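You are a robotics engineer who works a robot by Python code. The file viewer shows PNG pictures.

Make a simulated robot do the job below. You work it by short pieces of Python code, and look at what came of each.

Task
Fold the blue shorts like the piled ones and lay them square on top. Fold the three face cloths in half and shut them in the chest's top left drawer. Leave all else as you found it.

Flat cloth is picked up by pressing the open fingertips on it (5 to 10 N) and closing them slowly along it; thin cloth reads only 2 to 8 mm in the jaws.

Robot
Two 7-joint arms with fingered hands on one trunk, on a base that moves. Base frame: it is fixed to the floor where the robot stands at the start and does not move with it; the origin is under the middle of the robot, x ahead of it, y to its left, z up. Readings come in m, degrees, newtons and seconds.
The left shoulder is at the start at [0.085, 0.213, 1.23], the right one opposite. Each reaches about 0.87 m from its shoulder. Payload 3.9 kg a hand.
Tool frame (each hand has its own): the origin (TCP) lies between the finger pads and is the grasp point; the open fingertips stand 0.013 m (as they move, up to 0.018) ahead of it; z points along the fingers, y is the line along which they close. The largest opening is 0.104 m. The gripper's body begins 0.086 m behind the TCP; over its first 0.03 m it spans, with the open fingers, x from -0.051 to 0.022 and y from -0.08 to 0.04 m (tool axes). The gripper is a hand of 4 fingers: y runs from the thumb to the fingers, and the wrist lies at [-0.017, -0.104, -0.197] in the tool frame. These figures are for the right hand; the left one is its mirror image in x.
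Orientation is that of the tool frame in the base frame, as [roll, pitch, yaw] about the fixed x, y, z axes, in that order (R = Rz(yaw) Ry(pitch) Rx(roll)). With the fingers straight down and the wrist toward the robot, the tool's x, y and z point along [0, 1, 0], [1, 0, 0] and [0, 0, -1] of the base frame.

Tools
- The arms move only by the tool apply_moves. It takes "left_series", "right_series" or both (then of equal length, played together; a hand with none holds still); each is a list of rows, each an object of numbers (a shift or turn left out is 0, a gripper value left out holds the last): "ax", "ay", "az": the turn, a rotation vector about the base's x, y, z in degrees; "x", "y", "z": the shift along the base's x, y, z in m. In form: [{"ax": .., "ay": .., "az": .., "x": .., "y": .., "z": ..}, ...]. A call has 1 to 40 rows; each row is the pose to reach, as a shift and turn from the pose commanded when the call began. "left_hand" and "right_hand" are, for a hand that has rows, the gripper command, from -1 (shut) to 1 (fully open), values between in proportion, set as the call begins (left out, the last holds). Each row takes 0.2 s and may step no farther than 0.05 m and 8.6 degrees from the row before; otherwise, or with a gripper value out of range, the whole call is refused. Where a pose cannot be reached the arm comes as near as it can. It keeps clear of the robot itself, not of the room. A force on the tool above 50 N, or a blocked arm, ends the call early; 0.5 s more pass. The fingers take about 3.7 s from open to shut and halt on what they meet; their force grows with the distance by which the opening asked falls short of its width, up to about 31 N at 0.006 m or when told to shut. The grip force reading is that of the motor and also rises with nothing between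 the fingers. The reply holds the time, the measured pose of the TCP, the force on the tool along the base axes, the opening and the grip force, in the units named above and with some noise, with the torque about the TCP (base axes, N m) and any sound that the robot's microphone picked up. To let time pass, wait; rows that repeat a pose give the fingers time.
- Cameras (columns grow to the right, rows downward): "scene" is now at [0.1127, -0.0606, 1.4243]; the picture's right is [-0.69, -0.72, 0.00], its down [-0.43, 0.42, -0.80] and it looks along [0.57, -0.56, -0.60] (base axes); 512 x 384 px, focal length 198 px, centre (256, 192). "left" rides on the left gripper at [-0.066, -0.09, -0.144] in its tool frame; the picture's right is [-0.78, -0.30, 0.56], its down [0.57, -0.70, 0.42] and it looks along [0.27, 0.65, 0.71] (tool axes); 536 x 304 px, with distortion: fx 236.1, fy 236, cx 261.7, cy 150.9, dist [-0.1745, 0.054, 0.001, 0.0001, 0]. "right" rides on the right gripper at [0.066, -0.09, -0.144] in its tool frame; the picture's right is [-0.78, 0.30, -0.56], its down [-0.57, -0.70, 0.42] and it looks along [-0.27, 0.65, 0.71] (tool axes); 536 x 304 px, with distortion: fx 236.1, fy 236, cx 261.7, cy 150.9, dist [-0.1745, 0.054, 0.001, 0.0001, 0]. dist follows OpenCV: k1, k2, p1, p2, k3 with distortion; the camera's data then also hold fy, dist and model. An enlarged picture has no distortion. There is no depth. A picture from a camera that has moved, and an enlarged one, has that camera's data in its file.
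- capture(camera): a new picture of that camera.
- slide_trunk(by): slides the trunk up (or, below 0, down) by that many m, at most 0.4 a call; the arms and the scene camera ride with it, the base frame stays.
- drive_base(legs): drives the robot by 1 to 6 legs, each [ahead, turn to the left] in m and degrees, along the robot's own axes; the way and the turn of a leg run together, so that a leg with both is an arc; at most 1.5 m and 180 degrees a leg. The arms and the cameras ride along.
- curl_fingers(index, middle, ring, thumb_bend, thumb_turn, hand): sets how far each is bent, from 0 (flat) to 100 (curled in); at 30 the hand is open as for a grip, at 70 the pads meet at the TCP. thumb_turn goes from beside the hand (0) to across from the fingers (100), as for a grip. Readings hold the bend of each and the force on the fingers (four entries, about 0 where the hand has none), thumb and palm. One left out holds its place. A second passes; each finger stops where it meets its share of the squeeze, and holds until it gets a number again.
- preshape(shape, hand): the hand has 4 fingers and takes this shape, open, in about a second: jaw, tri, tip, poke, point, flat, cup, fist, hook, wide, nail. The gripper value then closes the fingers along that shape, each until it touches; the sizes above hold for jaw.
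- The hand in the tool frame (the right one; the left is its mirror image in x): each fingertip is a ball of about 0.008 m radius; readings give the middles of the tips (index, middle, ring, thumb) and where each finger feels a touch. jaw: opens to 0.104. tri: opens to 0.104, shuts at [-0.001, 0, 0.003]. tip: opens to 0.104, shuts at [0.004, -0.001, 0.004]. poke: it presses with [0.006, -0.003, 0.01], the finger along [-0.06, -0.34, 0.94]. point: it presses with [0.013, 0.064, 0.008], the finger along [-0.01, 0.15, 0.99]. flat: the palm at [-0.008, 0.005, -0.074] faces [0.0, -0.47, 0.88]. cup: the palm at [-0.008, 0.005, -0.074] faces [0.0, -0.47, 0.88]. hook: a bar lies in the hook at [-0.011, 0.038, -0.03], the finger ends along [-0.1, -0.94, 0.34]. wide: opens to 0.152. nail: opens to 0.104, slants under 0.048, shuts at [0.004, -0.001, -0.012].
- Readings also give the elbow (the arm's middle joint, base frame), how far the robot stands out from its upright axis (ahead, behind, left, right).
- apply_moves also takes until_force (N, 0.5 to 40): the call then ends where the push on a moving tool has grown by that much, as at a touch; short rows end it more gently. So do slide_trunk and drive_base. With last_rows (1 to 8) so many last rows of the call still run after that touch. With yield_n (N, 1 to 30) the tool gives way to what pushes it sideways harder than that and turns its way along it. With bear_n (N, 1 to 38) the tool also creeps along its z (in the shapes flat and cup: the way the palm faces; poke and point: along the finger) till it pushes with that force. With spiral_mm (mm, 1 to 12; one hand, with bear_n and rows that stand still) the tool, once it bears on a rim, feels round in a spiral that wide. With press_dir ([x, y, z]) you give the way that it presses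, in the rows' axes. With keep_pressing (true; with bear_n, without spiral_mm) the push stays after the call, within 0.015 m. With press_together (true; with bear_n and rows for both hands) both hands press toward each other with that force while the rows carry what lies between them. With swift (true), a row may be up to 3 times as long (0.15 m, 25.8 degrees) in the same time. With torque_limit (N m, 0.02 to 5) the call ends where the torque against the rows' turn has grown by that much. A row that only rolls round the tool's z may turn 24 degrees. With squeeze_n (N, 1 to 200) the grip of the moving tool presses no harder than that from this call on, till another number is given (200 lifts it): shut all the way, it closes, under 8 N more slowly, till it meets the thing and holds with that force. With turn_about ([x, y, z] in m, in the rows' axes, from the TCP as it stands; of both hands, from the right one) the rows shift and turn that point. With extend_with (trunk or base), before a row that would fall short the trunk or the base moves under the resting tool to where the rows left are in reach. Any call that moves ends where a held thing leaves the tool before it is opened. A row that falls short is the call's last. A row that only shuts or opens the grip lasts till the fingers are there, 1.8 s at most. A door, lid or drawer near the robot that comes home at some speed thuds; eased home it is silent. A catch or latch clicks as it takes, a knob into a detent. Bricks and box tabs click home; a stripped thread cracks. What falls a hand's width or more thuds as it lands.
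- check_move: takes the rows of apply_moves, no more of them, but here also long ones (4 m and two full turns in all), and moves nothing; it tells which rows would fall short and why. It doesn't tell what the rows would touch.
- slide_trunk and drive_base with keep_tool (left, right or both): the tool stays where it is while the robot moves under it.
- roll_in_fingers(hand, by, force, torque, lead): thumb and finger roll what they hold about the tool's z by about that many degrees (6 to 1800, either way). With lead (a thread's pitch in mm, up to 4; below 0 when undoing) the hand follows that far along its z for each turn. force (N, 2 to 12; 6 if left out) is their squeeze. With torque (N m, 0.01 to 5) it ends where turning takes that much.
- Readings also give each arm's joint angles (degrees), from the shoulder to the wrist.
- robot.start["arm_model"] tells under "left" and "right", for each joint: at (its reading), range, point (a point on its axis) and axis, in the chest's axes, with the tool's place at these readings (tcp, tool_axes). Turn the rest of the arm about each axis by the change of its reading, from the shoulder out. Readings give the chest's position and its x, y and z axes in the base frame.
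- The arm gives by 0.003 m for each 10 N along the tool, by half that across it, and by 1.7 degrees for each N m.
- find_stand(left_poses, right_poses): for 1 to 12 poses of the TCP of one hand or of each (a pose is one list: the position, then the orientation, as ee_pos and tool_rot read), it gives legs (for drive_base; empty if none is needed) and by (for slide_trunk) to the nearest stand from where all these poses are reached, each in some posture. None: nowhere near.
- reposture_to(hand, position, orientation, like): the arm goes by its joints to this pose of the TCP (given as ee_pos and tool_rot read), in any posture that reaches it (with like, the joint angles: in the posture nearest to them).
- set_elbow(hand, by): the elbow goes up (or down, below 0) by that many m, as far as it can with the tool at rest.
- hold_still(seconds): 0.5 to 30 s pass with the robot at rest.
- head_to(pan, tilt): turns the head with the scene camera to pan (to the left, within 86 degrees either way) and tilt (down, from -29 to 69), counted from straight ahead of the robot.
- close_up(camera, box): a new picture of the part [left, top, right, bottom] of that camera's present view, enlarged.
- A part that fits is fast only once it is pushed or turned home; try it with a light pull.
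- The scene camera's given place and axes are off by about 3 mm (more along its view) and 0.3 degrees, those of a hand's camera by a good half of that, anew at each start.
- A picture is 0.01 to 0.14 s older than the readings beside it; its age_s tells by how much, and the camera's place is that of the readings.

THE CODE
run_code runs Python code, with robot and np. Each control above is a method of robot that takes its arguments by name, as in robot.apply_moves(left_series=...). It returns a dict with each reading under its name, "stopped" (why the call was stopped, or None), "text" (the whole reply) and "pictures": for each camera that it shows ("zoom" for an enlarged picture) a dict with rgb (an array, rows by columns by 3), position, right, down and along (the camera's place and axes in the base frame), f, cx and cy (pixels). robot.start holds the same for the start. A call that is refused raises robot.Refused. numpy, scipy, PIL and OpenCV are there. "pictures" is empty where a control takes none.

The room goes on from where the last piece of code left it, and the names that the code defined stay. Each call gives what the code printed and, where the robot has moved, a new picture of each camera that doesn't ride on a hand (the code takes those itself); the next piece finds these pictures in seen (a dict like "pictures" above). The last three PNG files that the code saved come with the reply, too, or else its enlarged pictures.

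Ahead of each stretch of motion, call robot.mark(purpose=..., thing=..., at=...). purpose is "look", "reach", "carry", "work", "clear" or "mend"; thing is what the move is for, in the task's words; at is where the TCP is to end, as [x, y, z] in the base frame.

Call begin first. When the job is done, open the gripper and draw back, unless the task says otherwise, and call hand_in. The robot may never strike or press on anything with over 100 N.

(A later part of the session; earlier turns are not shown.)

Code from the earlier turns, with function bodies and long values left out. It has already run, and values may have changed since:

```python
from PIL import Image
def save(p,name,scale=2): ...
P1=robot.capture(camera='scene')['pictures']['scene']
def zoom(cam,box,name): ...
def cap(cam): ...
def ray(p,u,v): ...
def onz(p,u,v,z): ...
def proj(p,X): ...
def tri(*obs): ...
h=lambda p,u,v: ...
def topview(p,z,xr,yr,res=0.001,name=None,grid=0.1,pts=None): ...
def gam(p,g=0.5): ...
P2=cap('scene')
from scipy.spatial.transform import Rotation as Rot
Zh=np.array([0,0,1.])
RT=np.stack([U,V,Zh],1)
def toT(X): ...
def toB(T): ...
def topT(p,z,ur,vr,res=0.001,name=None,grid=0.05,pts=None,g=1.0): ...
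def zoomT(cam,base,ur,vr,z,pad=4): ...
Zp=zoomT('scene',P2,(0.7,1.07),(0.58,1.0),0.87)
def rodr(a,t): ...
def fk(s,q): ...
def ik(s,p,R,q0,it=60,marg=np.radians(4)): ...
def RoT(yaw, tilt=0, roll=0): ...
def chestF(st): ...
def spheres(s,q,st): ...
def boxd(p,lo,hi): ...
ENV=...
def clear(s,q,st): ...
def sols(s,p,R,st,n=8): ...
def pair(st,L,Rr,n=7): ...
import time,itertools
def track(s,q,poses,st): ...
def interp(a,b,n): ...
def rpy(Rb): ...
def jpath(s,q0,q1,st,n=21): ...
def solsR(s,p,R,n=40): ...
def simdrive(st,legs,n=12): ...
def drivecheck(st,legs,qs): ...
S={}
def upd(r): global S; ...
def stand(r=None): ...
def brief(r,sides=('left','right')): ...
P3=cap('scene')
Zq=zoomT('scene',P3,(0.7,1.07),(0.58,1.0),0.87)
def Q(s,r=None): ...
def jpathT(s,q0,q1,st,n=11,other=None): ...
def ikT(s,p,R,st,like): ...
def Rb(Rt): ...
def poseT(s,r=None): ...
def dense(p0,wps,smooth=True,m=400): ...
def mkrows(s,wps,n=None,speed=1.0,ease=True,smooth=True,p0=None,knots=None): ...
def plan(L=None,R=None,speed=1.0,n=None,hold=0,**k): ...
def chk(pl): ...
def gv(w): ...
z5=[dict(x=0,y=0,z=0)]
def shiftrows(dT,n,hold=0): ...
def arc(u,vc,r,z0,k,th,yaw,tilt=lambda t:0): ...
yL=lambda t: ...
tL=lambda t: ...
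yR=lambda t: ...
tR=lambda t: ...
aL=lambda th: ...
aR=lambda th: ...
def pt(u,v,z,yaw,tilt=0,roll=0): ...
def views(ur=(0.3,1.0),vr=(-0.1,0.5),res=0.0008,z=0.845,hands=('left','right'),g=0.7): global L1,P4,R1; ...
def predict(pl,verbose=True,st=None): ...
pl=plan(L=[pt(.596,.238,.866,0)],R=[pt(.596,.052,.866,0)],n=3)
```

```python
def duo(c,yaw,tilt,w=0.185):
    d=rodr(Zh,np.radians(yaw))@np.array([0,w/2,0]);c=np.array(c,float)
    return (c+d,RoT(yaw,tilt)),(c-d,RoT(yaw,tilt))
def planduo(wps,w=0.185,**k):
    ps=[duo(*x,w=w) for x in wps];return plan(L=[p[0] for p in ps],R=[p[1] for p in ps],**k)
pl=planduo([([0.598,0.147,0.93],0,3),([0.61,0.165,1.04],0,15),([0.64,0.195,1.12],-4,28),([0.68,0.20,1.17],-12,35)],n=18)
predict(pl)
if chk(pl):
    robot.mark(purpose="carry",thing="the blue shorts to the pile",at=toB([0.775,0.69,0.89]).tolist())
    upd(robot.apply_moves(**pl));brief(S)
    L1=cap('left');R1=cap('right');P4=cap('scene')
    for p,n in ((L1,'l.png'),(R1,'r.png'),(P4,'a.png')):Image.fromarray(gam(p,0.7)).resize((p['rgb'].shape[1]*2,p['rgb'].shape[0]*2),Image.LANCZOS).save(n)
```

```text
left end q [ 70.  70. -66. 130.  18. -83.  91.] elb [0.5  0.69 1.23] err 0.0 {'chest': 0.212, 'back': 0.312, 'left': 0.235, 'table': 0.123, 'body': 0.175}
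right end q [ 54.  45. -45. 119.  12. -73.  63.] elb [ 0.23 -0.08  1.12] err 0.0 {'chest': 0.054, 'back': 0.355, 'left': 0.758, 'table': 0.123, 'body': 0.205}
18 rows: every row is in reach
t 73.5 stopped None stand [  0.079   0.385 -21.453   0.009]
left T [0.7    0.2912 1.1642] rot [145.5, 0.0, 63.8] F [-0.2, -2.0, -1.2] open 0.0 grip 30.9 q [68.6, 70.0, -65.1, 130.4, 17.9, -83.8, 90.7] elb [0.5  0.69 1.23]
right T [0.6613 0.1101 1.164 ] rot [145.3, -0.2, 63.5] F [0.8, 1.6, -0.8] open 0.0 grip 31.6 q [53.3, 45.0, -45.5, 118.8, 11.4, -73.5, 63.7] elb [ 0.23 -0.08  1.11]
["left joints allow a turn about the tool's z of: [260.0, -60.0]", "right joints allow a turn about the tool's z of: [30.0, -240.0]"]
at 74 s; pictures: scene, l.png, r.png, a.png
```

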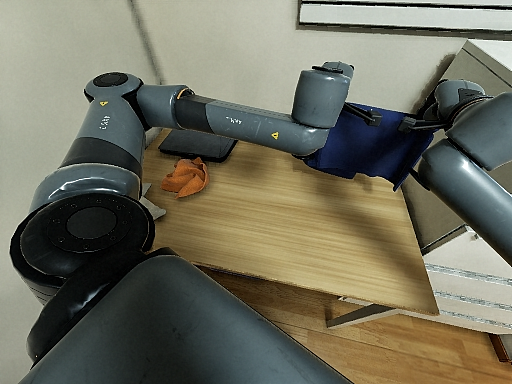

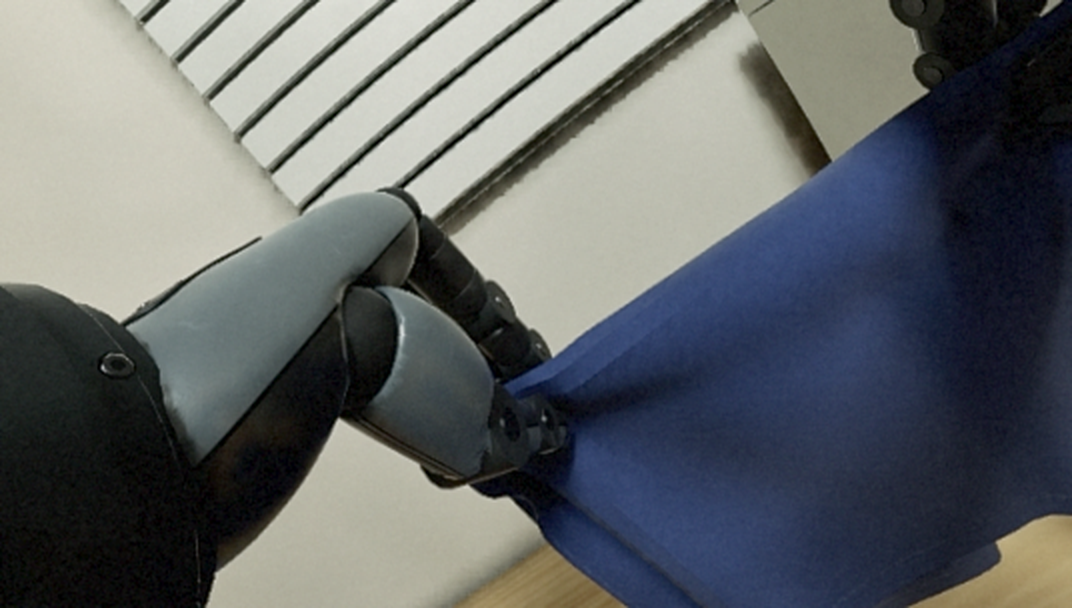

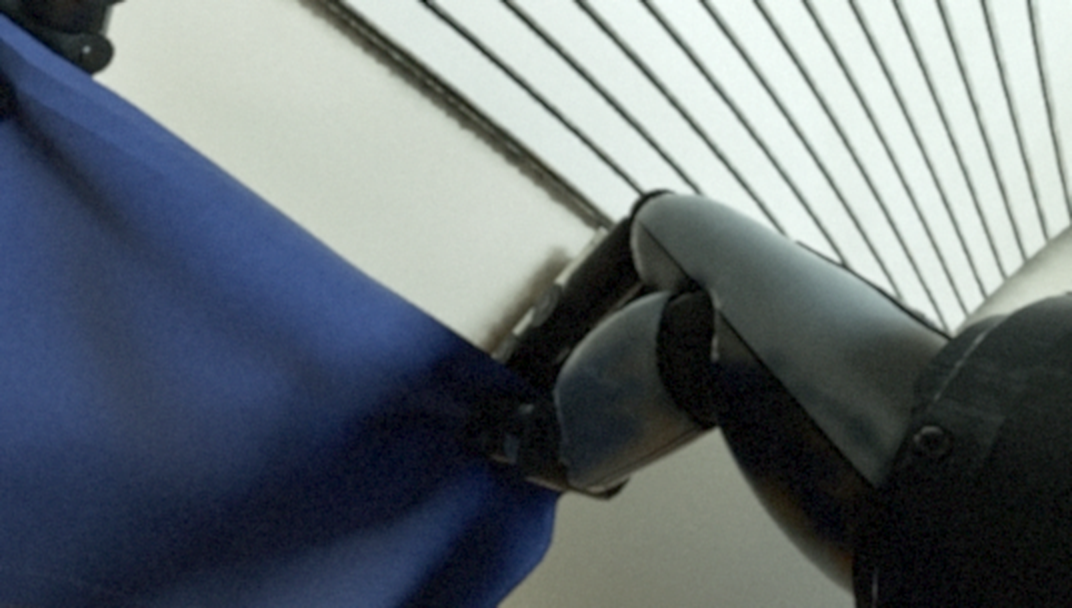

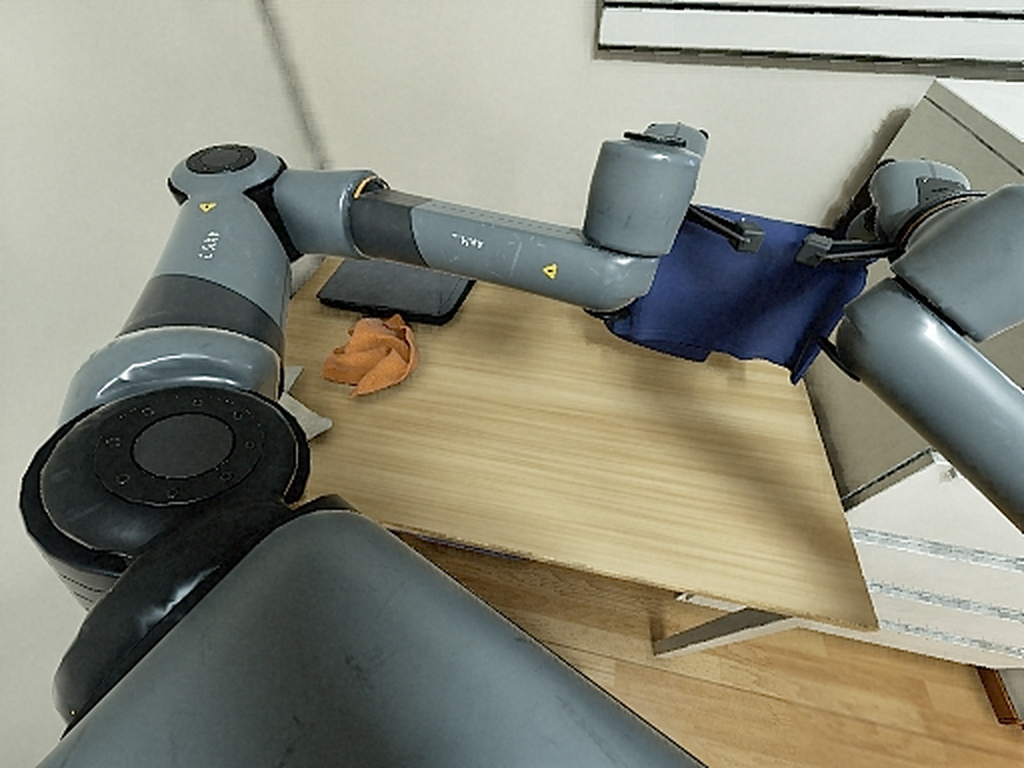

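```python
def spheres(s,q,st):
    o,Rc=chestF(st);x,R,P,A=fk(s,q);sg=1 if s=='right' else -1
    fe=P[4]+A[4]*((P[5]-P[4])@A[4])
    pts=[];rad=[]
    for t in np.linspace(0,1,5):pts.append(P[1]+(P[3]-P[1])*t);rad.append(0.06)
    for t in np.linspace(0.25,1,4):pts.append(P[3]+(fe-P[3])*t);rad.append(0.043)
    pts.append(P[5]);rad.append(0.048)
    for c,r in (([-0.017*sg,-0.06,-0.14],0.04),([-0.014*sg,-0.02,-0.09],0.04),([-0.012*sg,0.015,-0.045],0.04),([0.066*sg,-0.09,-0.144],0.022)):
        pts.append(x+R@np.array(c));rad.append(r)
    pc=np.array(pts);return pc@Rc.T+o,np.array(rad),pc
VC=0.787
dr=[([0.99,VC,1.11],0,45),([0.92,VC,1.02],0,42),([0.85,VC,0.94],0,36),([0.79,VC,0.895],0,30)]
t0=time.time();res=[]
for stx in itertools.product((0.2,0.24),(0.48,0.53,0.58),(0,8,16),(0.0,0.07)):
    ok=True;info=[]
    for k,s in enumerate(('left','right')):
        best=None
        for like in ([40,15,-10,100,10,-80,10],[60,40,-50,100,40,-60,40],[30,0,15,110,-10,-90,0]):
            q,e=ikT(s,*duo(*dr[-1])[k],stx,like)
            if e>1e-3:continue
            ps=[];W=[duo(*x)[k] for x in dr[::-1]]
            for a,b in zip(W[:-1],W[1:]):ps+=interp(a,b,2)
            tr=track(s,q,[W[0]]+ps,stx)
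            if max(t[1] for t in tr)>2e-3:continue
            m=min(min(t[2][kk] for kk in ('left','table','body')) for t in tr)
            if best is None or m>best[0]:best=(round(m,3),np.degrees(q).round(),tr[0][3][4].round(2),round(np.degrees(tr[-1][0][3])))
        if best is None:ok=False;break
        info.append(best)
    if ok:res.append((stx,info))
print(time.time()-t0)
for r_ in res:print(r_)
```

```text
ray([0.28, 0.79, 0.92]), 83), (np.float64(0.074), array([ 60.,  -3., -82.,  67., -10., -79.,  99.]), array([0.51, 0.34, 1.05]), 17)])
((0.2, 0.48, 8, 0.0), [(np.float64(0.038), array([  4.,  17.,   3., 107.,  23., -44.,  -6.]), array([0.28, 0.8 , 0.92]), 74), (np.float64(0.074), array([ 55.,   7., -78.,  76., -13., -84.,  99.]), array([0.54, 0.34, 1.03]), 43)])
((0.2, 0.48, 8, 0.07), [(np.float64(0.046), array([  2.,  18.,  -2.,  98.,  24., -32.,  -6.]), array([0.26, 0.81, 0.99]), 71), (np.float64(0.076), array([ 52.,   3., -84.,  65., -15., -78., 106.]), array([0.53, 0.35, 1.09]), 36)])
((0.2, 0.48, 16, 0.0), [(np.float64(0.046), array([ 12.,  16.,  -6., 101.,  22., -43.,  -5.]), array([0.27, 0.81, 0.93]), 63), (np.float64(0.074), array([ 50.,  16., -75.,  84., -15., -89.,  98.]), array([0.57, 0.33, 1.02]), 59)])
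((0.2, 0.48, 16, 0.07), [(np.float64(0.046), array([ 10.,  16., -10.,  92.,  23., -32.,  -6.]), array([0.26, 0.81, 1.  ]), 60), (np.float64(0.076), array([ 47.,  13., -79.,  74., -18., -83., 106.]), array([0.55, 0.34, 1.08]), 54)])
((0.2, 0.53, 0, 0.0), [(np.float64(0.023), array([ -4.,  13.,   6., 115.,  16., -45.,  -2.]), array([0.28, 0.82, 0.91]), 86), (np.float64(0.074), array([ 54.,   6., -79.,  78., -15., -80.,  96.]), array([0.51, 0.34, 1.03]), 42)])
((0.2, 0.53, 0, 0.07), [(np.float64(0.046), array([ -7.,  13.,   3., 106.,  16., -33.,  -2.]), array([0.26, 0.82, 0.99]), 83), (np.float64(0.075), array([ 51.,   3., -85.,  68., -18., -74., 103.]), array([0.5 , 0.35, 1.08]), 35)])
((0.2, 0.53, 8, 0.0), [(np.float64(0.031), array([  3.,  13.,  -3., 110.,  14., -44.,   1.]), array([0.27, 0.83, 0.92]), 77), (np.float64(0.074), array([ 49.,  15., -76.,  86., -17., -85.,  96.]), array([0.54, 0.34, 1.02]), 58)])
((0.2, 0.53, 8, 0.07), [(np.float64(0.046), array([  0.,  13.,  -5., 101.,  13., -33.,  -0.]), array([0.26, 0.83, 0.99]), 74), (np.float64(0.075), array([ 46.,  12., -81.,  76., -20., -79., 103.]), array([0.52, 0.35, 1.07]), 53)])
((0.2, 0.53, 16, 0.0), [(np.float64(0.042), array([ 10.,  12., -11., 103.,  13., -43.,   2.]), array([0.27, 0.84, 0.92]), 67), (np.float64(0.074), array([ 44.,  24., -72.,  94., -18., -89.,  96.]), array([0.56, 0.33, 1.01]), 71)])
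((0.2, 0.53, 16, 0.07), [(np.float64(0.046), array([  8.,  11., -13.,  94.,  13., -32.,  -0.]), array([0.26, 0.83, 0.99]), 63), (np.float64(0.075), array([ 42.,  22., -76.,  84., -22., -83., 103.]), array([0.55, 0.34, 1.07]), 66)])
((0.2, 0.58, 0, 0.0), [(np.float64(0.019), array([ -5.,   9.,  -0., 117.,   5., -45.,   5.]), array([0.27, 0.85, 0.91]), 88), (np.float64(0.074), array([ 48.,  14., -76.,  88., -18., -80.,  93.]), array([0.5 , 0.35, 1.01]), 57)])
((0.2, 0.58, 0, 0.07), [(np.float64(0.041), array([ -8.,   8.,  -2., 108.,   5., -33.,   3.]), array([0.26, 0.84, 0.98]), 85), (np.float64(0.074), array([ 46.,  12., -81.,  78., -23., -74., 100.]), array([0.49, 0.35, 1.07]), 51)])
((0.2, 0.58, 8, 0.0), [(np.float64(0.026), array([  2.,  10.,  -9., 111.,   4., -44.,   7.]), array([0.27, 0.86, 0.91]), 79), (np.float64(0.074), array([ 44.,  23., -73.,  95., -20., -84.,  93.]), array([0.53, 0.34, 1.01]), 69)])
((0.2, 0.58, 8, 0.07), [(np.float64(0.029), array([ -1.,   7.,  -9., 102.,   3., -33.,   4.]), array([0.26, 0.85, 0.98]), 75), (np.float64(0.075), array([ 41.,  21., -77.,  85., -24., -78., 101.]), array([0.51, 0.35, 1.06]), 65)])
((0.2, 0.58, 16, 0.0), [(np.float64(0.032), array([  9.,   8., -17., 104.,   3., -43.,   8.]), array([0.27, 0.86, 0.92]), 68), (np.float64(0.074), array([ 38.,  32., -68., 102., -21., -87.,  94.]), array([0.55, 0.34, 1.01]), 80)])
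((0.2, 0.58, 16, 0.07), [(np.float64(0.016), array([  6.,   5., -16.,  95.,   2., -32.,   5.]), array([0.26, 0.85, 0.98]), 64), (np.float64(0.075), array([ 36.,  29., -73.,  92., -25., -81., 102.]), array([0.54, 0.34, 1.06]), 76)])
((0.24, 0.48, 0, 0.0), [(np.float64(0.028), array([-18.,  42.,   0., 117.,  17., -30.,  26.]), array([0.25, 0.9 , 0.99]), 93), (np.float64(0.074), array([ 57.,  -2., -84.,  74., -12., -85.,  99.]), array([0.55, 0.34, 1.03]), 42)])
((0.24, 0.48, 0, 0.07), [(np.float64(0.046), array([-13.,  18.,   8., 111.,  28., -33.,  -9.]), array([0.27, 0.8 , 0.99]), 91), (np.float64(0.076), array([ 53.,  -5., -89.,  63., -15., -79., 106.]), array([0.53, 0.35, 1.09]), 35)])
((0.24, 0.48, 8, 0.0), [(np.float64(0.026), array([ -3.,  16.,   4., 115.,  25., -46.,  -8.]), array([0.28, 0.79, 0.92]), 86), (np.float64(0.074), array([ 53.,   7., -80.,  82., -15., -90.,  99.]), array([0.58, 0.33, 1.02]), 58)])
((0.24, 0.48, 8, 0.07), [(np.float64(0.046), array([ -6.,  19.,  -1., 106.,  25., -33.,  -7.]), array([0.26, 0.8 , 0.99]), 83), (np.float64(0.076), array([ 49.,   4., -85.,  71., -17., -84., 106.]), array([0.56, 0.34, 1.08]), 53)])
((0.24, 0.48, 16, 0.0), [(np.float64(0.035), array([  5.,  16.,  -5., 109.,  23., -44.,  -6.]), array([0.28, 0.8 , 0.92]), 77), (np.float64(0.074), array([ 48.,  16., -76.,  89., -17., -94.,  99.]), array([0.6 , 0.33, 1.01]), 70)])
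((0.24, 0.48, 16, 0.07), [(np.float64(0.046), array([  3.,  18.,  -9., 100.,  24., -33.,  -6.]), array([0.26, 0.81, 0.99]), 74), (np.float64(0.076), array([ 45.,  13., -81.,  79., -19., -88., 106.]), array([0.58, 0.34, 1.07]), 66)])
((0.24, 0.53, 0, 0.0), [(np.float64(0.016), array([-12.,  11.,   7., 123.,  17., -45.,  -4.]), array([0.28, 0.81, 0.91]), 97), (np.float64(0.074), array([ 51.,   7., -81.,  85., -17., -86.,  96.]), array([0.55, 0.34, 1.02]), 58)])
((0.24, 0.53, 0, 0.07), [(np.float64(0.046), array([-14.,  13.,   3., 113.,  17., -33.,  -3.]), array([0.26, 0.82, 0.99]), 94), (np.float64(0.075), array([ 48.,   4., -86.,  75., -21., -80., 103.]), array([0.53, 0.34, 1.07]), 53)])
((0.24, 0.53, 8, 0.0), [(np.float64(0.021), array([ -5.,  13.,  -3., 117.,  14., -45.,  -1.]), array([0.27, 0.82, 0.91]), 89), (np.float64(0.074), array([ 47.,  15., -78.,  92., -19., -90.,  96.]), array([0.57, 0.33, 1.01]), 70)])
((0.24, 0.53, 8, 0.07), [(np.float64(0.046), array([ -7.,  13.,  -5., 108.,  14., -33.,  -1.]), array([0.26, 0.82, 0.98]), 86), (np.float64(0.075), array([ 44.,  13., -82.,  82., -22., -84., 103.]), array([0.56, 0.34, 1.06]), 66)])
((0.24, 0.53, 16, 0.0), [(np.float64(0.029), array([  3.,  13., -11., 112.,  13., -44.,   1.]), array([0.27, 0.83, 0.92]), 80), (np.float64(0.074), array([ 42.,  24., -74.,  99., -20., -94.,  96.]), array([0.59, 0.33, 1.  ]), 81)])
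((0.24, 0.53, 16, 0.07), [(np.float64(0.046), array([  1.,  13., -13., 102.,  13., -33.,  -0.]), array([0.26, 0.83, 0.98]), 77), (np.float64(0.075), array([ 39.,  21., -79.,  89., -24., -88., 104.]), array([0.58, 0.34, 1.06]), 77)])
((0.24, 0.58, 0, 0.0), [(np.float64(0.013), array([-13.,   8.,  -1., 124.,   6., -45.,   3.]), array([0.27, 0.84, 0.91]), 99), (np.float64(0.074), array([ 46.,  15., -79.,  94., -20., -85.,  93.]), array([0.54, 0.34, 1.  ]), 69)])
((0.24, 0.58, 0, 0.07), [(np.float64(0.038), array([-15.,   7.,  -3., 115.,   5., -33.,   2.]), array([0.26, 0.84, 0.98]), 95), (np.float64(0.074), array([ 43.,  13., -83.,  84., -25., -79., 100.]), array([0.52, 0.34, 1.06]), 65)])
((0.24, 0.58, 8, 0.0), [(np.float64(0.017), array([ -6.,  10., -10., 119.,   4., -45.,   6.]), array([0.27, 0.86, 0.91]), 91), (np.float64(0.074), array([ 41.,  23., -75., 101., -22., -89.,  93.]), array([0.56, 0.33, 1.  ]), 80)])
((0.24, 0.58, 8, 0.07), [(np.float64(0.03), array([ -8.,   8., -10., 109.,   3., -33.,   4.]), array([0.26, 0.84, 0.98]), 87), (np.float64(0.075), array([ 38.,  21., -80.,  91., -26., -83., 101.]), array([0.54, 0.34, 1.06]), 76)])
((0.24, 0.58, 16, 0.0), [(np.float64(0.024), array([  2.,  10., -17., 113.,   3., -44.,   7.]), array([0.27, 0.86, 0.91]), 81), (np.float64(0.074), array([ 36.,  31., -71., 107., -23., -92.,  94.]), array([0.58, 0.33, 1.  ]), 89)])
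((0.24, 0.58, 16, 0.07), [(np.float64(0.018), array([ -1.,   7., -18., 103.,   2., -33.,   5.]), array([0.26, 0.85, 0.98]), 78), (np.float64(0.075), array([ 33.,  29., -76.,  97., -27., -86., 102.]), array([0.57, 0.34, 1.05]), 85)])
at 74 s; pictures: none, as the robot has not moved
```

```python
st=stand()
for like in ([30,10,-10,130,10,-100,10],[35,25,-25,130,10,-100,30],[45,40,-40,130,10,-100,60]):
    q,e=ikT('left',*poseT('left'),st,like);c,p,r=clear('left',q,st);o,Rc=chestF(st)
    print(np.degrees(q).round(),round(e,4),p[4].round(3),(Rc.T@(p[4]-o)).round(3),{k:round(float(v),3) for k,v in c.items()})
qlow,_=ikT('left',*poseT('left'),st,[30,10,-10,130,10,-100,10])
st7=(st[0],st[1],st[2],0.07)
for legs in ([[-0.17,0],[0,30],[0.28,2]],[[-0.14,0],[-0.04,32],[0.29,0]],[[-0.12,0],[-0.03,36],[0.26,-5]]):
    print(drivecheck(st7,legs,{'left':qlow,'right':Q('right')}))
```

```text
[ 33.  10. -21. 121. -21. -89.  33.] 0.0001 [0.41  0.515 0.981] [ 0.26   0.242 -0.225] {'chest': 0.302, 'back': 0.31, 'left': 0.368, 'table': 0.081, 'body': 0.09}
[ 36.  25. -27. 123. -11. -92.  46.] 0.0 [0.449 0.574 1.012] [ 0.275  0.311 -0.195] {'chest': 0.301, 'back': 0.31, 'left': 0.356, 'table': 0.112, 'body': 0.146}
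[ 44.  44. -37. 126.   1. -92.  64.] 0.0 [0.485 0.639 1.078] [ 0.284  0.384 -0.128] {'chest': 0.301, 'back': 0.31, 'left': 0.291, 'table': 0.178, 'body': 0.179}
(array([ 0.197,  0.494, 10.547,  0.07 ]), {'chest': 0.131, 'left': 0.151, 'back': 0.134, 'table': 0.142})
(array([ 0.195,  0.493, 10.547,  0.07 ]), {'chest': 0.13, 'left': 0.151, 'back': 0.136, 'table': 0.142})
(array([0.192, 0.485, 9.547, 0.07 ]), {'chest': 0.13, 'left': 0.163, 'back': 0.138, 'table': 0.142})
at 74 s; pictures: none, as the robot has not moved
```

```python
upd(robot.slide_trunk(by=0.06))
upd(robot.set_elbow(hand='left',by=-0.235));brief(S)
legs=[[-0.14,0],[-0.04,32],[0.295,0]]
end,cl=drivecheck(stand(),legs,{'left':Q('left'),'right':Q('right')});print(end,cl)
if min(cl.values())>0.06:
    upd(robot.drive_base(legs=legs));brief(S)
    upd(robot.head_to(pan=8,tilt=42))
    P5=cap('scene');Image.fromarray(gam(P5,0.75)).resize((1024,768),Image.LANCZOS).save('a.png')
```

```text
t 80.7 stopped None stand [  0.078   0.384 -21.458   0.069]
left T [0.6997 0.2911 1.2249] rot [145.3, -0.2, 63.5] F [0.4, -1.1, -1.3] open 0.0 grip 31.5 q [34.3, 17.4, -23.6, 122.1, -16.3, -90.0, 39.2] elb [0.43 0.55 1.05]
right T [0.6606 0.1082 1.2243] rot [145.2, -0.2, 63.5] F [0.0, 0.5, -1.0] open 0.0 grip 31.1 q [53.3, 45.1, -45.6, 118.8, 11.4, -73.4, 63.8] elb [ 0.23 -0.08  1.17]
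[ 0.199  0.493 10.542  0.069] {'chest': 0.128, 'left': 0.115, 'back': 0.132, 'table': 0.154}
t 86.0 stopped None stand [ 0.199  0.493 10.127  0.069]
left T [0.7773 0.7381 1.2252] rot [145.3, -0.2, 95.1] F [0.7, -0.4, -1.1] open 0.0 grip 31.2 q [34.5, 17.5, -23.8, 122.0, -16.2, -90.2, 39.4] elb [0.41 0.81 1.05]
right T [0.8397 0.5629 1.2248] rot [145.2, -0.2, 95.0] F [0.2, 0.5, -0.9] open 0.0 grip 31.5 q [53.3, 45.0, -45.5, 118.8, 11.3, -73.4, 63.8] elb [0.57 0.18 1.17]
at 88 s; pictures: scene, a.png
```

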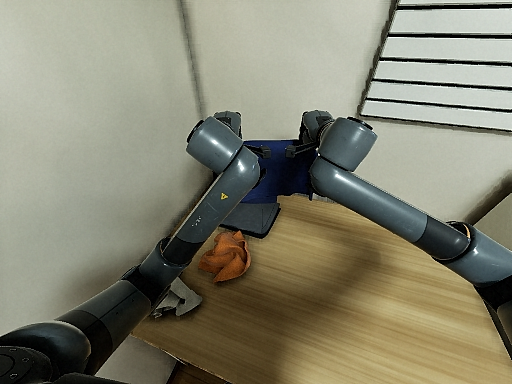

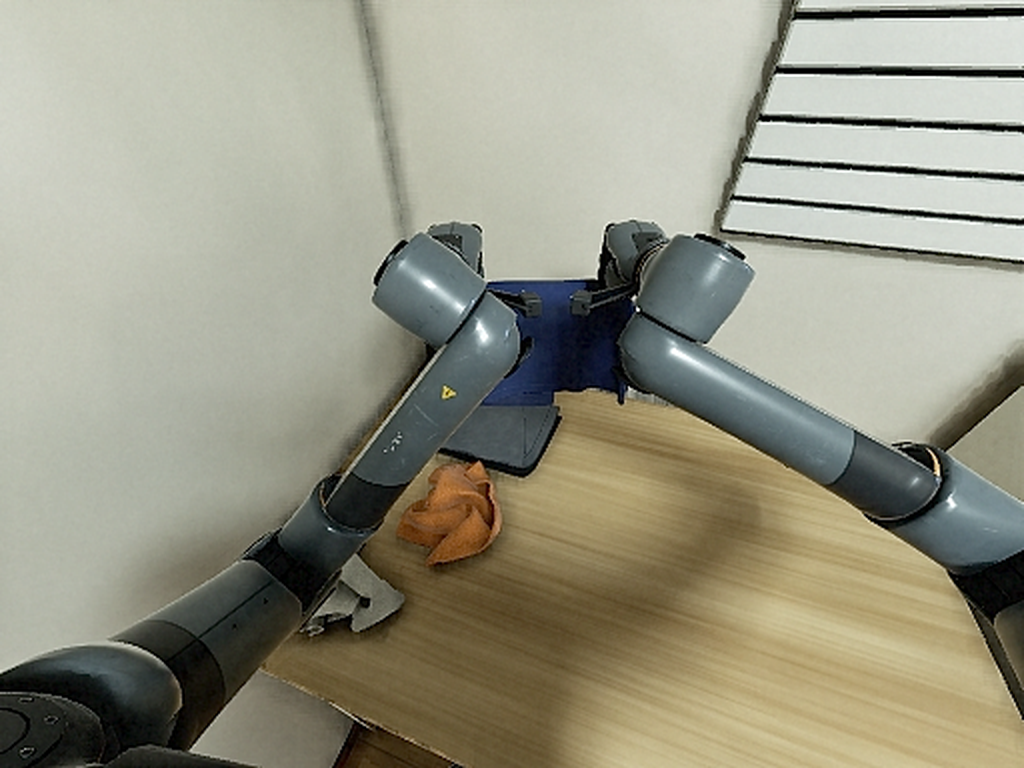

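```python
def line2(obs):
    A=[];b=[]
    for p,u,v in obs:
        o,d=ray(p,u,v);o=toT(o)[:2];d=toT(d)[:2];d/=np.linalg.norm(d);n=np.array([-d[1],d[0]]);A.append(n);b.append(n@o)
    x=np.linalg.lstsq(np.array(A),np.array(b),rcond=None)[0];return x,np.array(A)@x-b
print('wall corner',line2([h(P1,330,120),h(P2,752,70),h(P3,340,210),h(P5,385,120)]))
Zs=zoomT('scene',P5,(0.7,1.07),(0.58,1.0),0.87);Image.fromarray(gam(Zs,0.7)).resize((1024,768),Image.LANCZOS).save('z1.png')
for z in (0.86,0.87):
    print(z,[toT(onz(*h(Zq,*a),z)).round(3)[:2] for a in ((435,174),(729,211),(243,463),(736,543),(858,306))])
    print(z,[toT(onz(*h(Zp,*a),z)).round(3)[:2] for a in ((527,197),(727,346),(184,272),(451,520),(753,461))])
print('table corner',toT(onz(*h(Zq,353,181),0.84)),toT(onz(*h(Zp,465,184),0.84)))
topT(Zs,0.868,(0.68,1.08),(0.55,1.02),0.0005,'t1.png',g=0.7)
L1=cap('left');Image.fromarray(gam(L1,0.7)).resize((1072,608),Image.LANCZOS).save('l.png')
```

```text
wall corner (array([1.0659, 1.0097]), array([ 0.    , -0.0002,  0.0006, -0.0005]))
0.86 [array([1.035, 0.929]), array([1.035, 0.738]), array([0.773, 0.926]), array([0.77, 0.65]), array([0.964, 0.637])]
0.86 [array([1.049, 0.943]), array([1.042, 0.748]), array([0.78 , 0.939]), array([0.776, 0.66 ]), array([0.97 , 0.647])]
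0.87 [array([1.022, 0.921]), array([1.022, 0.732]), array([0.764, 0.917]), array([0.761, 0.646]), array([0.952, 0.633])]
0.87 [array([1.031, 0.927]), array([1.024, 0.735]), array([0.767, 0.923]), array([0.763, 0.65 ]), array([0.954, 0.636])]
table corner [1.0426 0.9948 0.84  ] [1.0561 1.0059 0.84  ]
at 90 s; pictures: z1.png, t1.png, l.png
```

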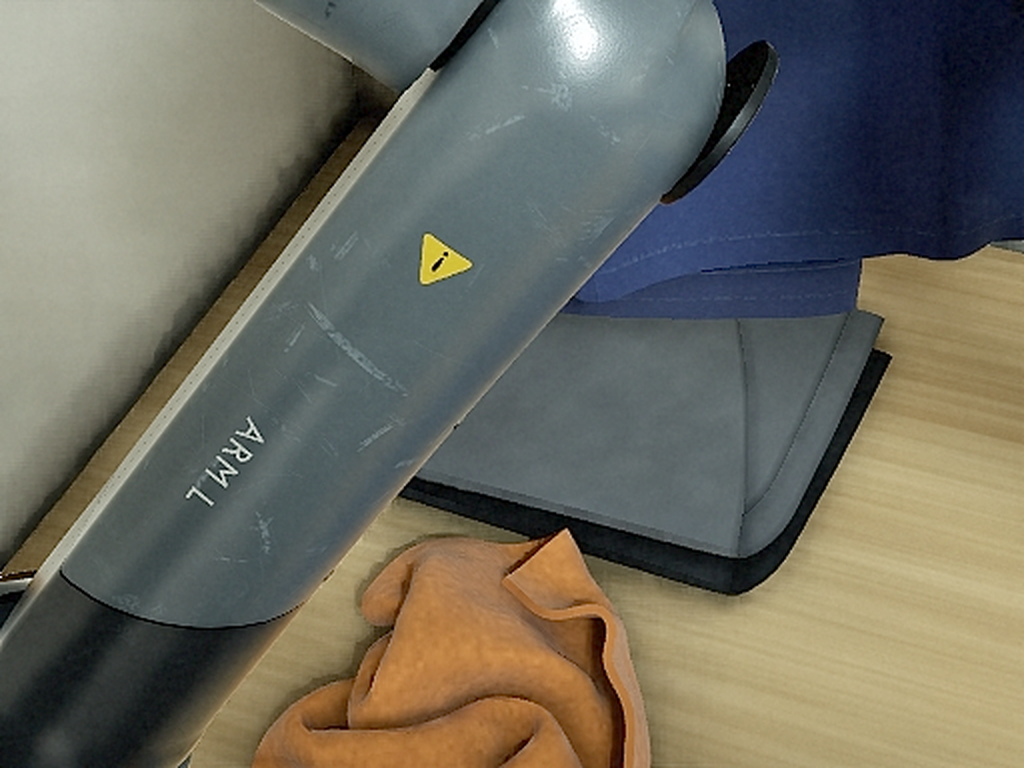

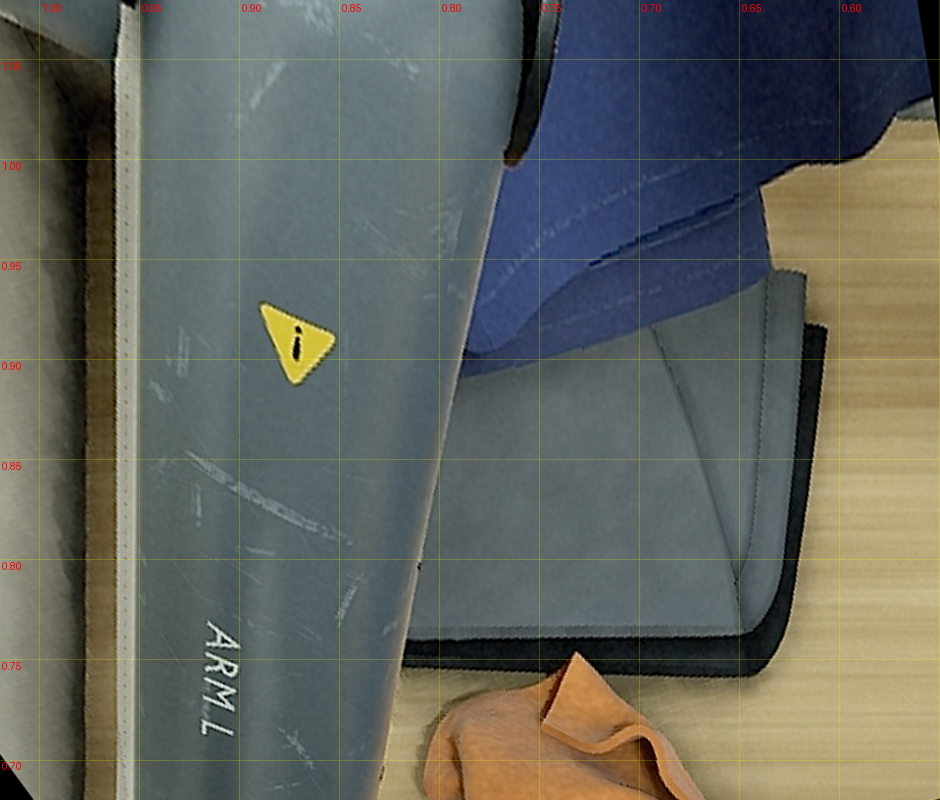

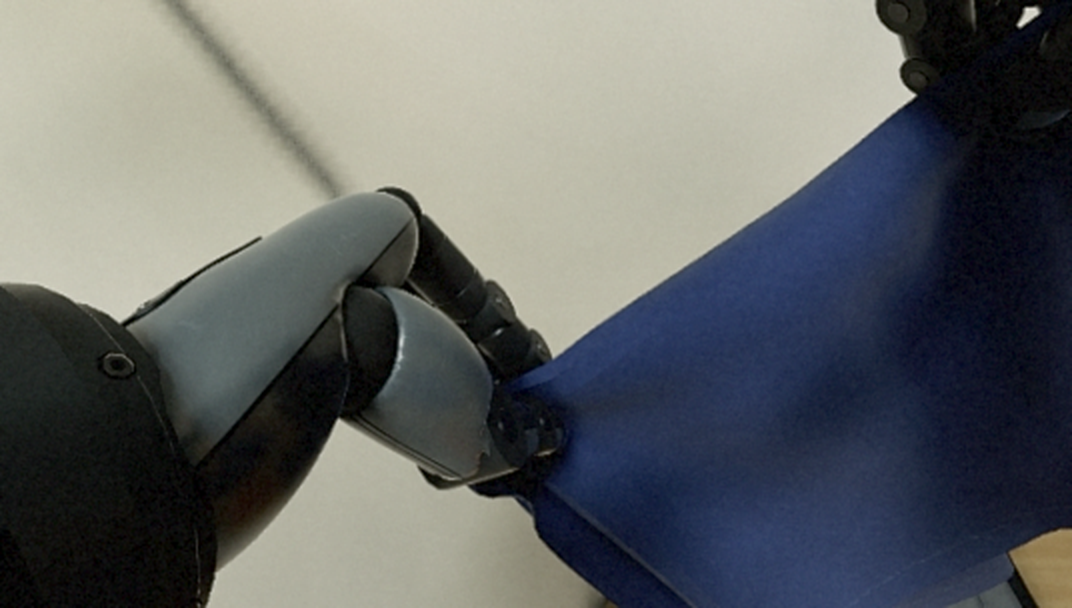

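```python
ENV['back']=([1.06,-2,0],[2,2,3]);ENV['left']=([-2,1.005,0],[2,2,3])
VC=0.783
pl=planduo([([0.90,0.74,1.19],8,39),([0.995,VC,1.13],0,42)],n=12)
predict(pl)
full=planduo([([0.90,0.74,1.19],8,39),([0.995,VC,1.13],0,42),([0.92,VC,1.02],0,40),([0.85,VC,0.945],0,36),([0.785,VC,0.897],0,32)]);predict(full);chk(full)
def look3(g=0.7):
    global L1,R1,P4
    L1=cap('left');R1=cap('right');P4=cap('scene')
    for p,n in ((L1,'l.png'),(R1,'r.png'),(P4,'a.png')):Image.fromarray(gam(p,g)).resize((p['rgb'].shape[1]*2,p['rgb'].shape[0]*2),Image.LANCZOS).save(n)
def zs(ur,vr,z,name,g=0.7,cam='scene'):
    Z=zoomT(cam,cap(cam),ur,vr,z);Image.fromarray(gam(Z,g)).resize((Z['rgb'].shape[1]*2,Z['rgb'].shape[0]*2),Image.LANCZOS).save(name);return Z
if chk(pl):
    upd(robot.apply_moves(**pl));brief(S)
    look3();Zs=zs((0.72,1.15),(0.55,1.02),0.9,'a.png')
```

```text
left end q [ 46.  28. -16.  68.  22. -29.  15.] elb [0.45 0.86 1.12] err 0.0 {'chest': 0.678, 'back': 0.044, 'left': 0.065, 'table': 0.154, 'body': 0.12}
right end q [ 73.   8. -65.  47. -11. -60.  91.] elb [0.59 0.39 1.19] err 0.0 {'chest': 0.198, 'back': 0.044, 'left': 0.227, 'table': 0.263, 'body': 0.167}
left end q [  2.  28. -15.  97.  12. -23.  17.] elb [0.25 0.86 1.01] err 0.0 {'chest': 0.684, 'back': 0.044, 'left': 0.065, 'table': 0.104, 'body': 0.122}
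right end q [ 45.   7. -78.  71. -25. -79. 103.] elb [0.52 0.34 1.06] err 0.0 {'chest': 0.206, 'back': 0.046, 'left': 0.227, 'table': 0.069, 'body': 0.097}
17 rows: every row is in reach
12 rows: every row is in reach
t 93.0 stopped None stand [ 0.2    0.493 10.127  0.07 ]
left T [0.9946 0.8757 1.1305] rot [137.8, 0.2, 75.6] F [0.4, -0.8, -0.9] open 0.0 grip 31.5 q [45.9, 26.9, -15.5, 68.5, 22.2, -28.7, 14.3] elb [0.45 0.86 1.12]
right T [0.995  0.6904 1.1306] rot [137.9, -0.1, 75.7] F [-0.7, 0.8, -0.7] open 0.0 grip 31.4 q [72.5, 7.3, -64.0, 46.7, -12.2, -60.1, 90.3] elb [0.58 0.39 1.19]
["left joints allow a turn about the tool's z of: [20.0, -20.0]", "right joints allow a turn about the tool's z of: [20.0, -70.0]"]
at 95 s; pictures: scene, l.png, r.png, a.png
```

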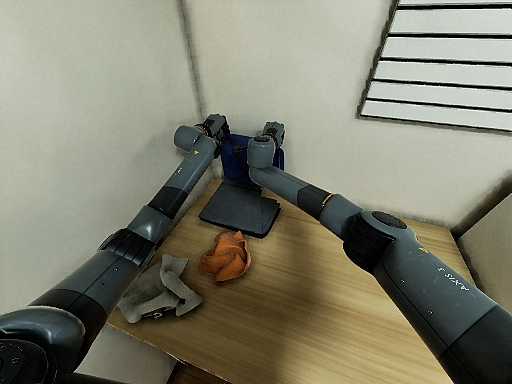

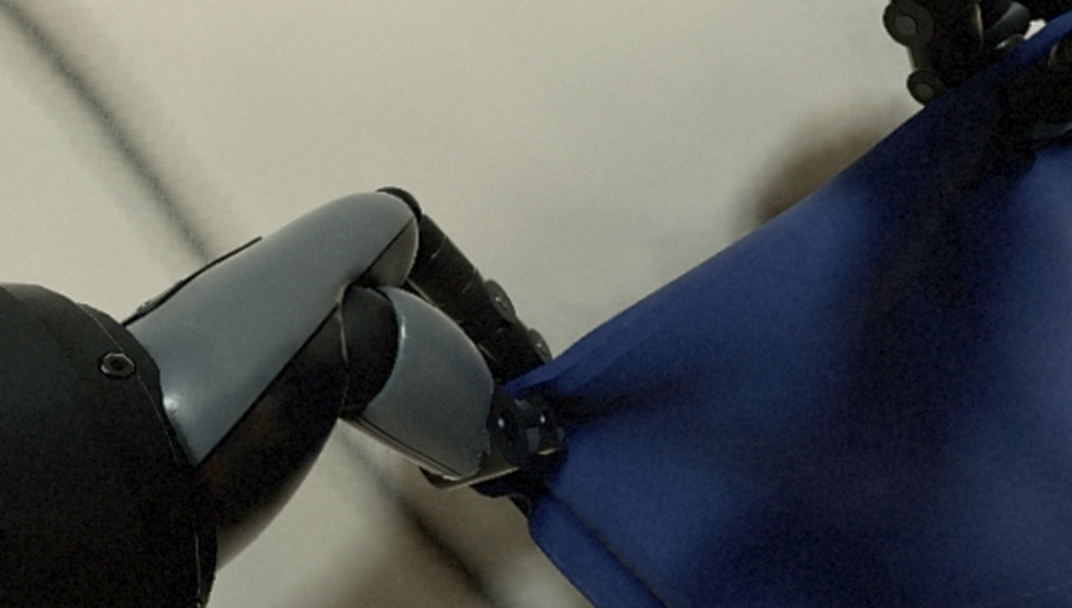

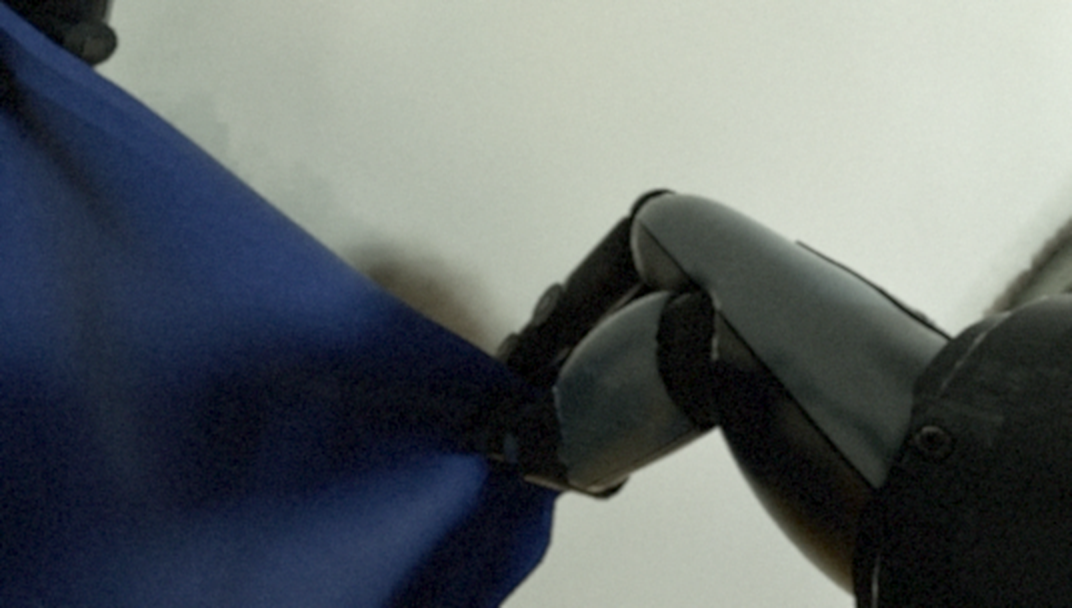

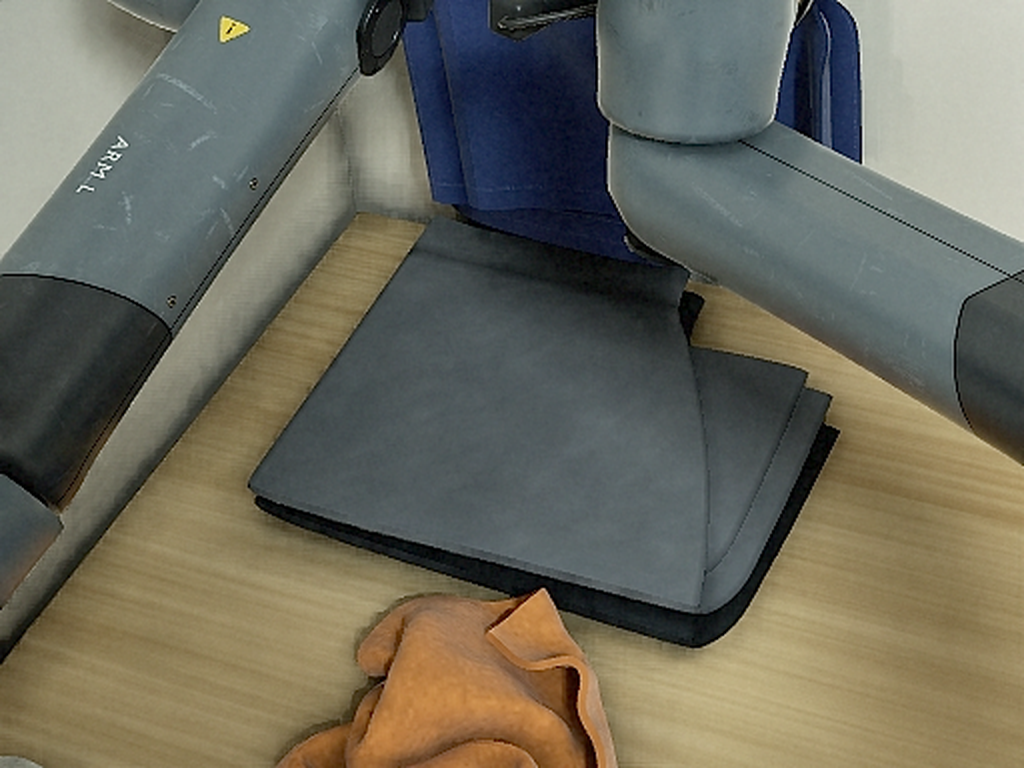

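```python
pl=planduo([([0.984,VC,1.105],0,42),([0.962,VC,1.076],0,41),([0.912,VC,1.03],0,40),([0.86,VC,0.98],0,38)],n=14,ease=False)
if chk(pl):
    upd(robot.apply_moves(**pl));brief(S)
    look3();Zs=zs((0.72,1.1),(0.55,1.02),0.9,'a.png')
```

```text
14 rows: every row is in reach
t 97.9 stopped None stand [ 0.199  0.493 10.133  0.07 ]
left T [0.8595 0.8754 0.9799] rot [142.1, -0.2, 75.6] F [0.5, -0.6, -0.5] open 0.0 grip 30.8 q [14.7, 26.6, -13.0, 92.2, 13.6, -25.8, 15.9] elb [0.31 0.86 1.02]
right T [0.8592 0.6905 0.9805] rot [141.8, 0.1, 75.6] F [-0.8, 0.3, -0.2] open 0.0 grip 31.6 q [53.2, 9.6, -72.9, 68.2, -23.1, -75.7, 98.8] elb [0.55 0.35 1.1 ]
["left joints allow a turn about the tool's z of: [30.0, -20.0]", "right joints allow a turn about the tool's z of: [50.0, -110.0]"]
at 98 s; pictures: scene, l.png, r.png, a.png
```

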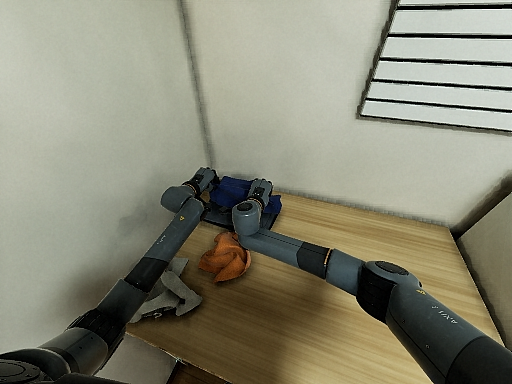

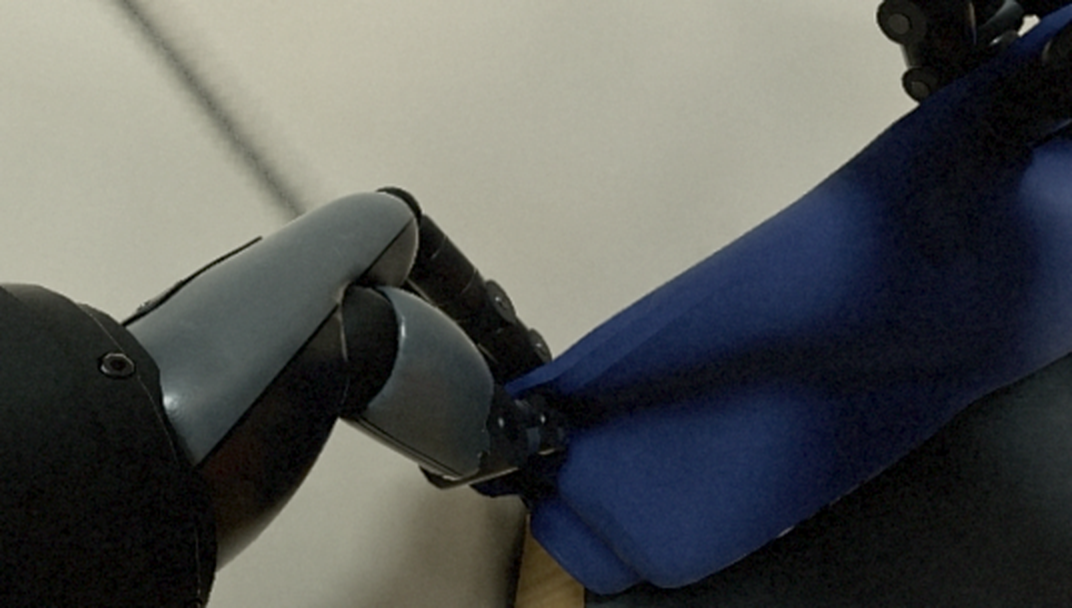

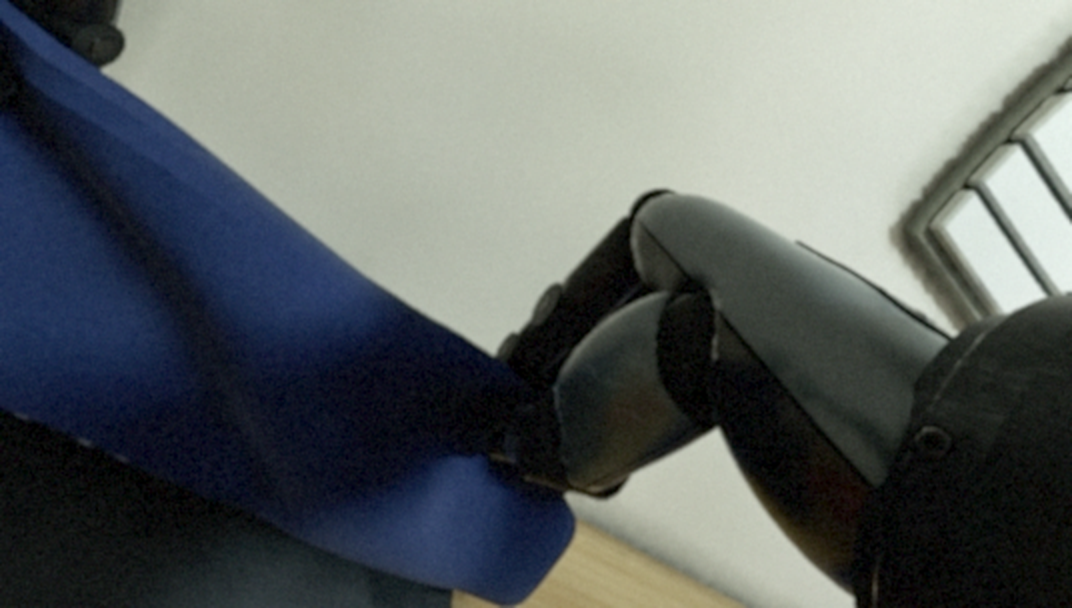

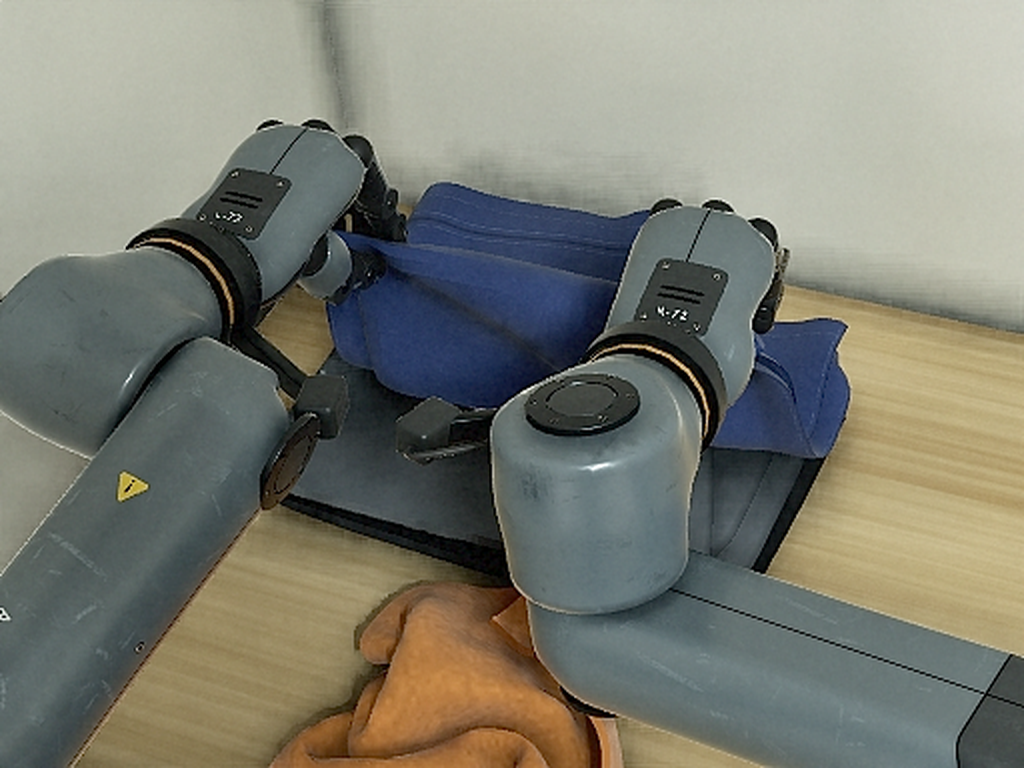

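```python
pl=planduo([([0.815,VC,0.934],0,33),([0.780,VC,0.900],0,28)],n=9)
predict(pl)
if chk(pl):
    upd(robot.apply_moves(**pl));brief(S)
    look3();Zs=zs((0.68,1.08),(0.55,1.02),0.89,'a.png')
```

```text
left end q [  3.  29. -15.  99.  15. -30.  16.] elb [0.25 0.87 1.01] err 0.0 {'chest': 0.776, 'back': 0.182, 'left': 0.065, 'table': 0.115, 'body': 0.126}
right end q [ 44.   8. -76.  73. -21. -80.  99.] elb [0.52 0.34 1.06] err 0.0 {'chest': 0.329, 'back': 0.182, 'left': 0.226, 'table': 0.087, 'body': 0.098}
9 rows: every row is in reach
t 100.3 stopped None stand [ 0.199  0.493 10.122  0.07 ]
left T [0.78   0.8753 0.9009] rot [151.8, 0.2, 75.4] F [0.7, -0.4, 1.3] open 0.0 grip 31.2 q [2.8, 29.8, -14.6, 99.3, 15.2, -29.3, 16.0] elb [0.25 0.87 1.01]
right T [0.7795 0.6908 0.9019] rot [151.9, -0.2, 75.5] F [0.9, -0.1, 3.8] open 0.0 grip 31.0 q [44.4, 7.8, -75.5, 73.4, -21.4, -80.0, 99.2] elb [0.52 0.34 1.06]
["left joints allow a turn about the tool's z of: [30.0, -20.0]", "right joints allow a turn about the tool's z of: [40.0, -120.0]"]
at 100 s; pictures: scene, l.png, r.png, a.png
```

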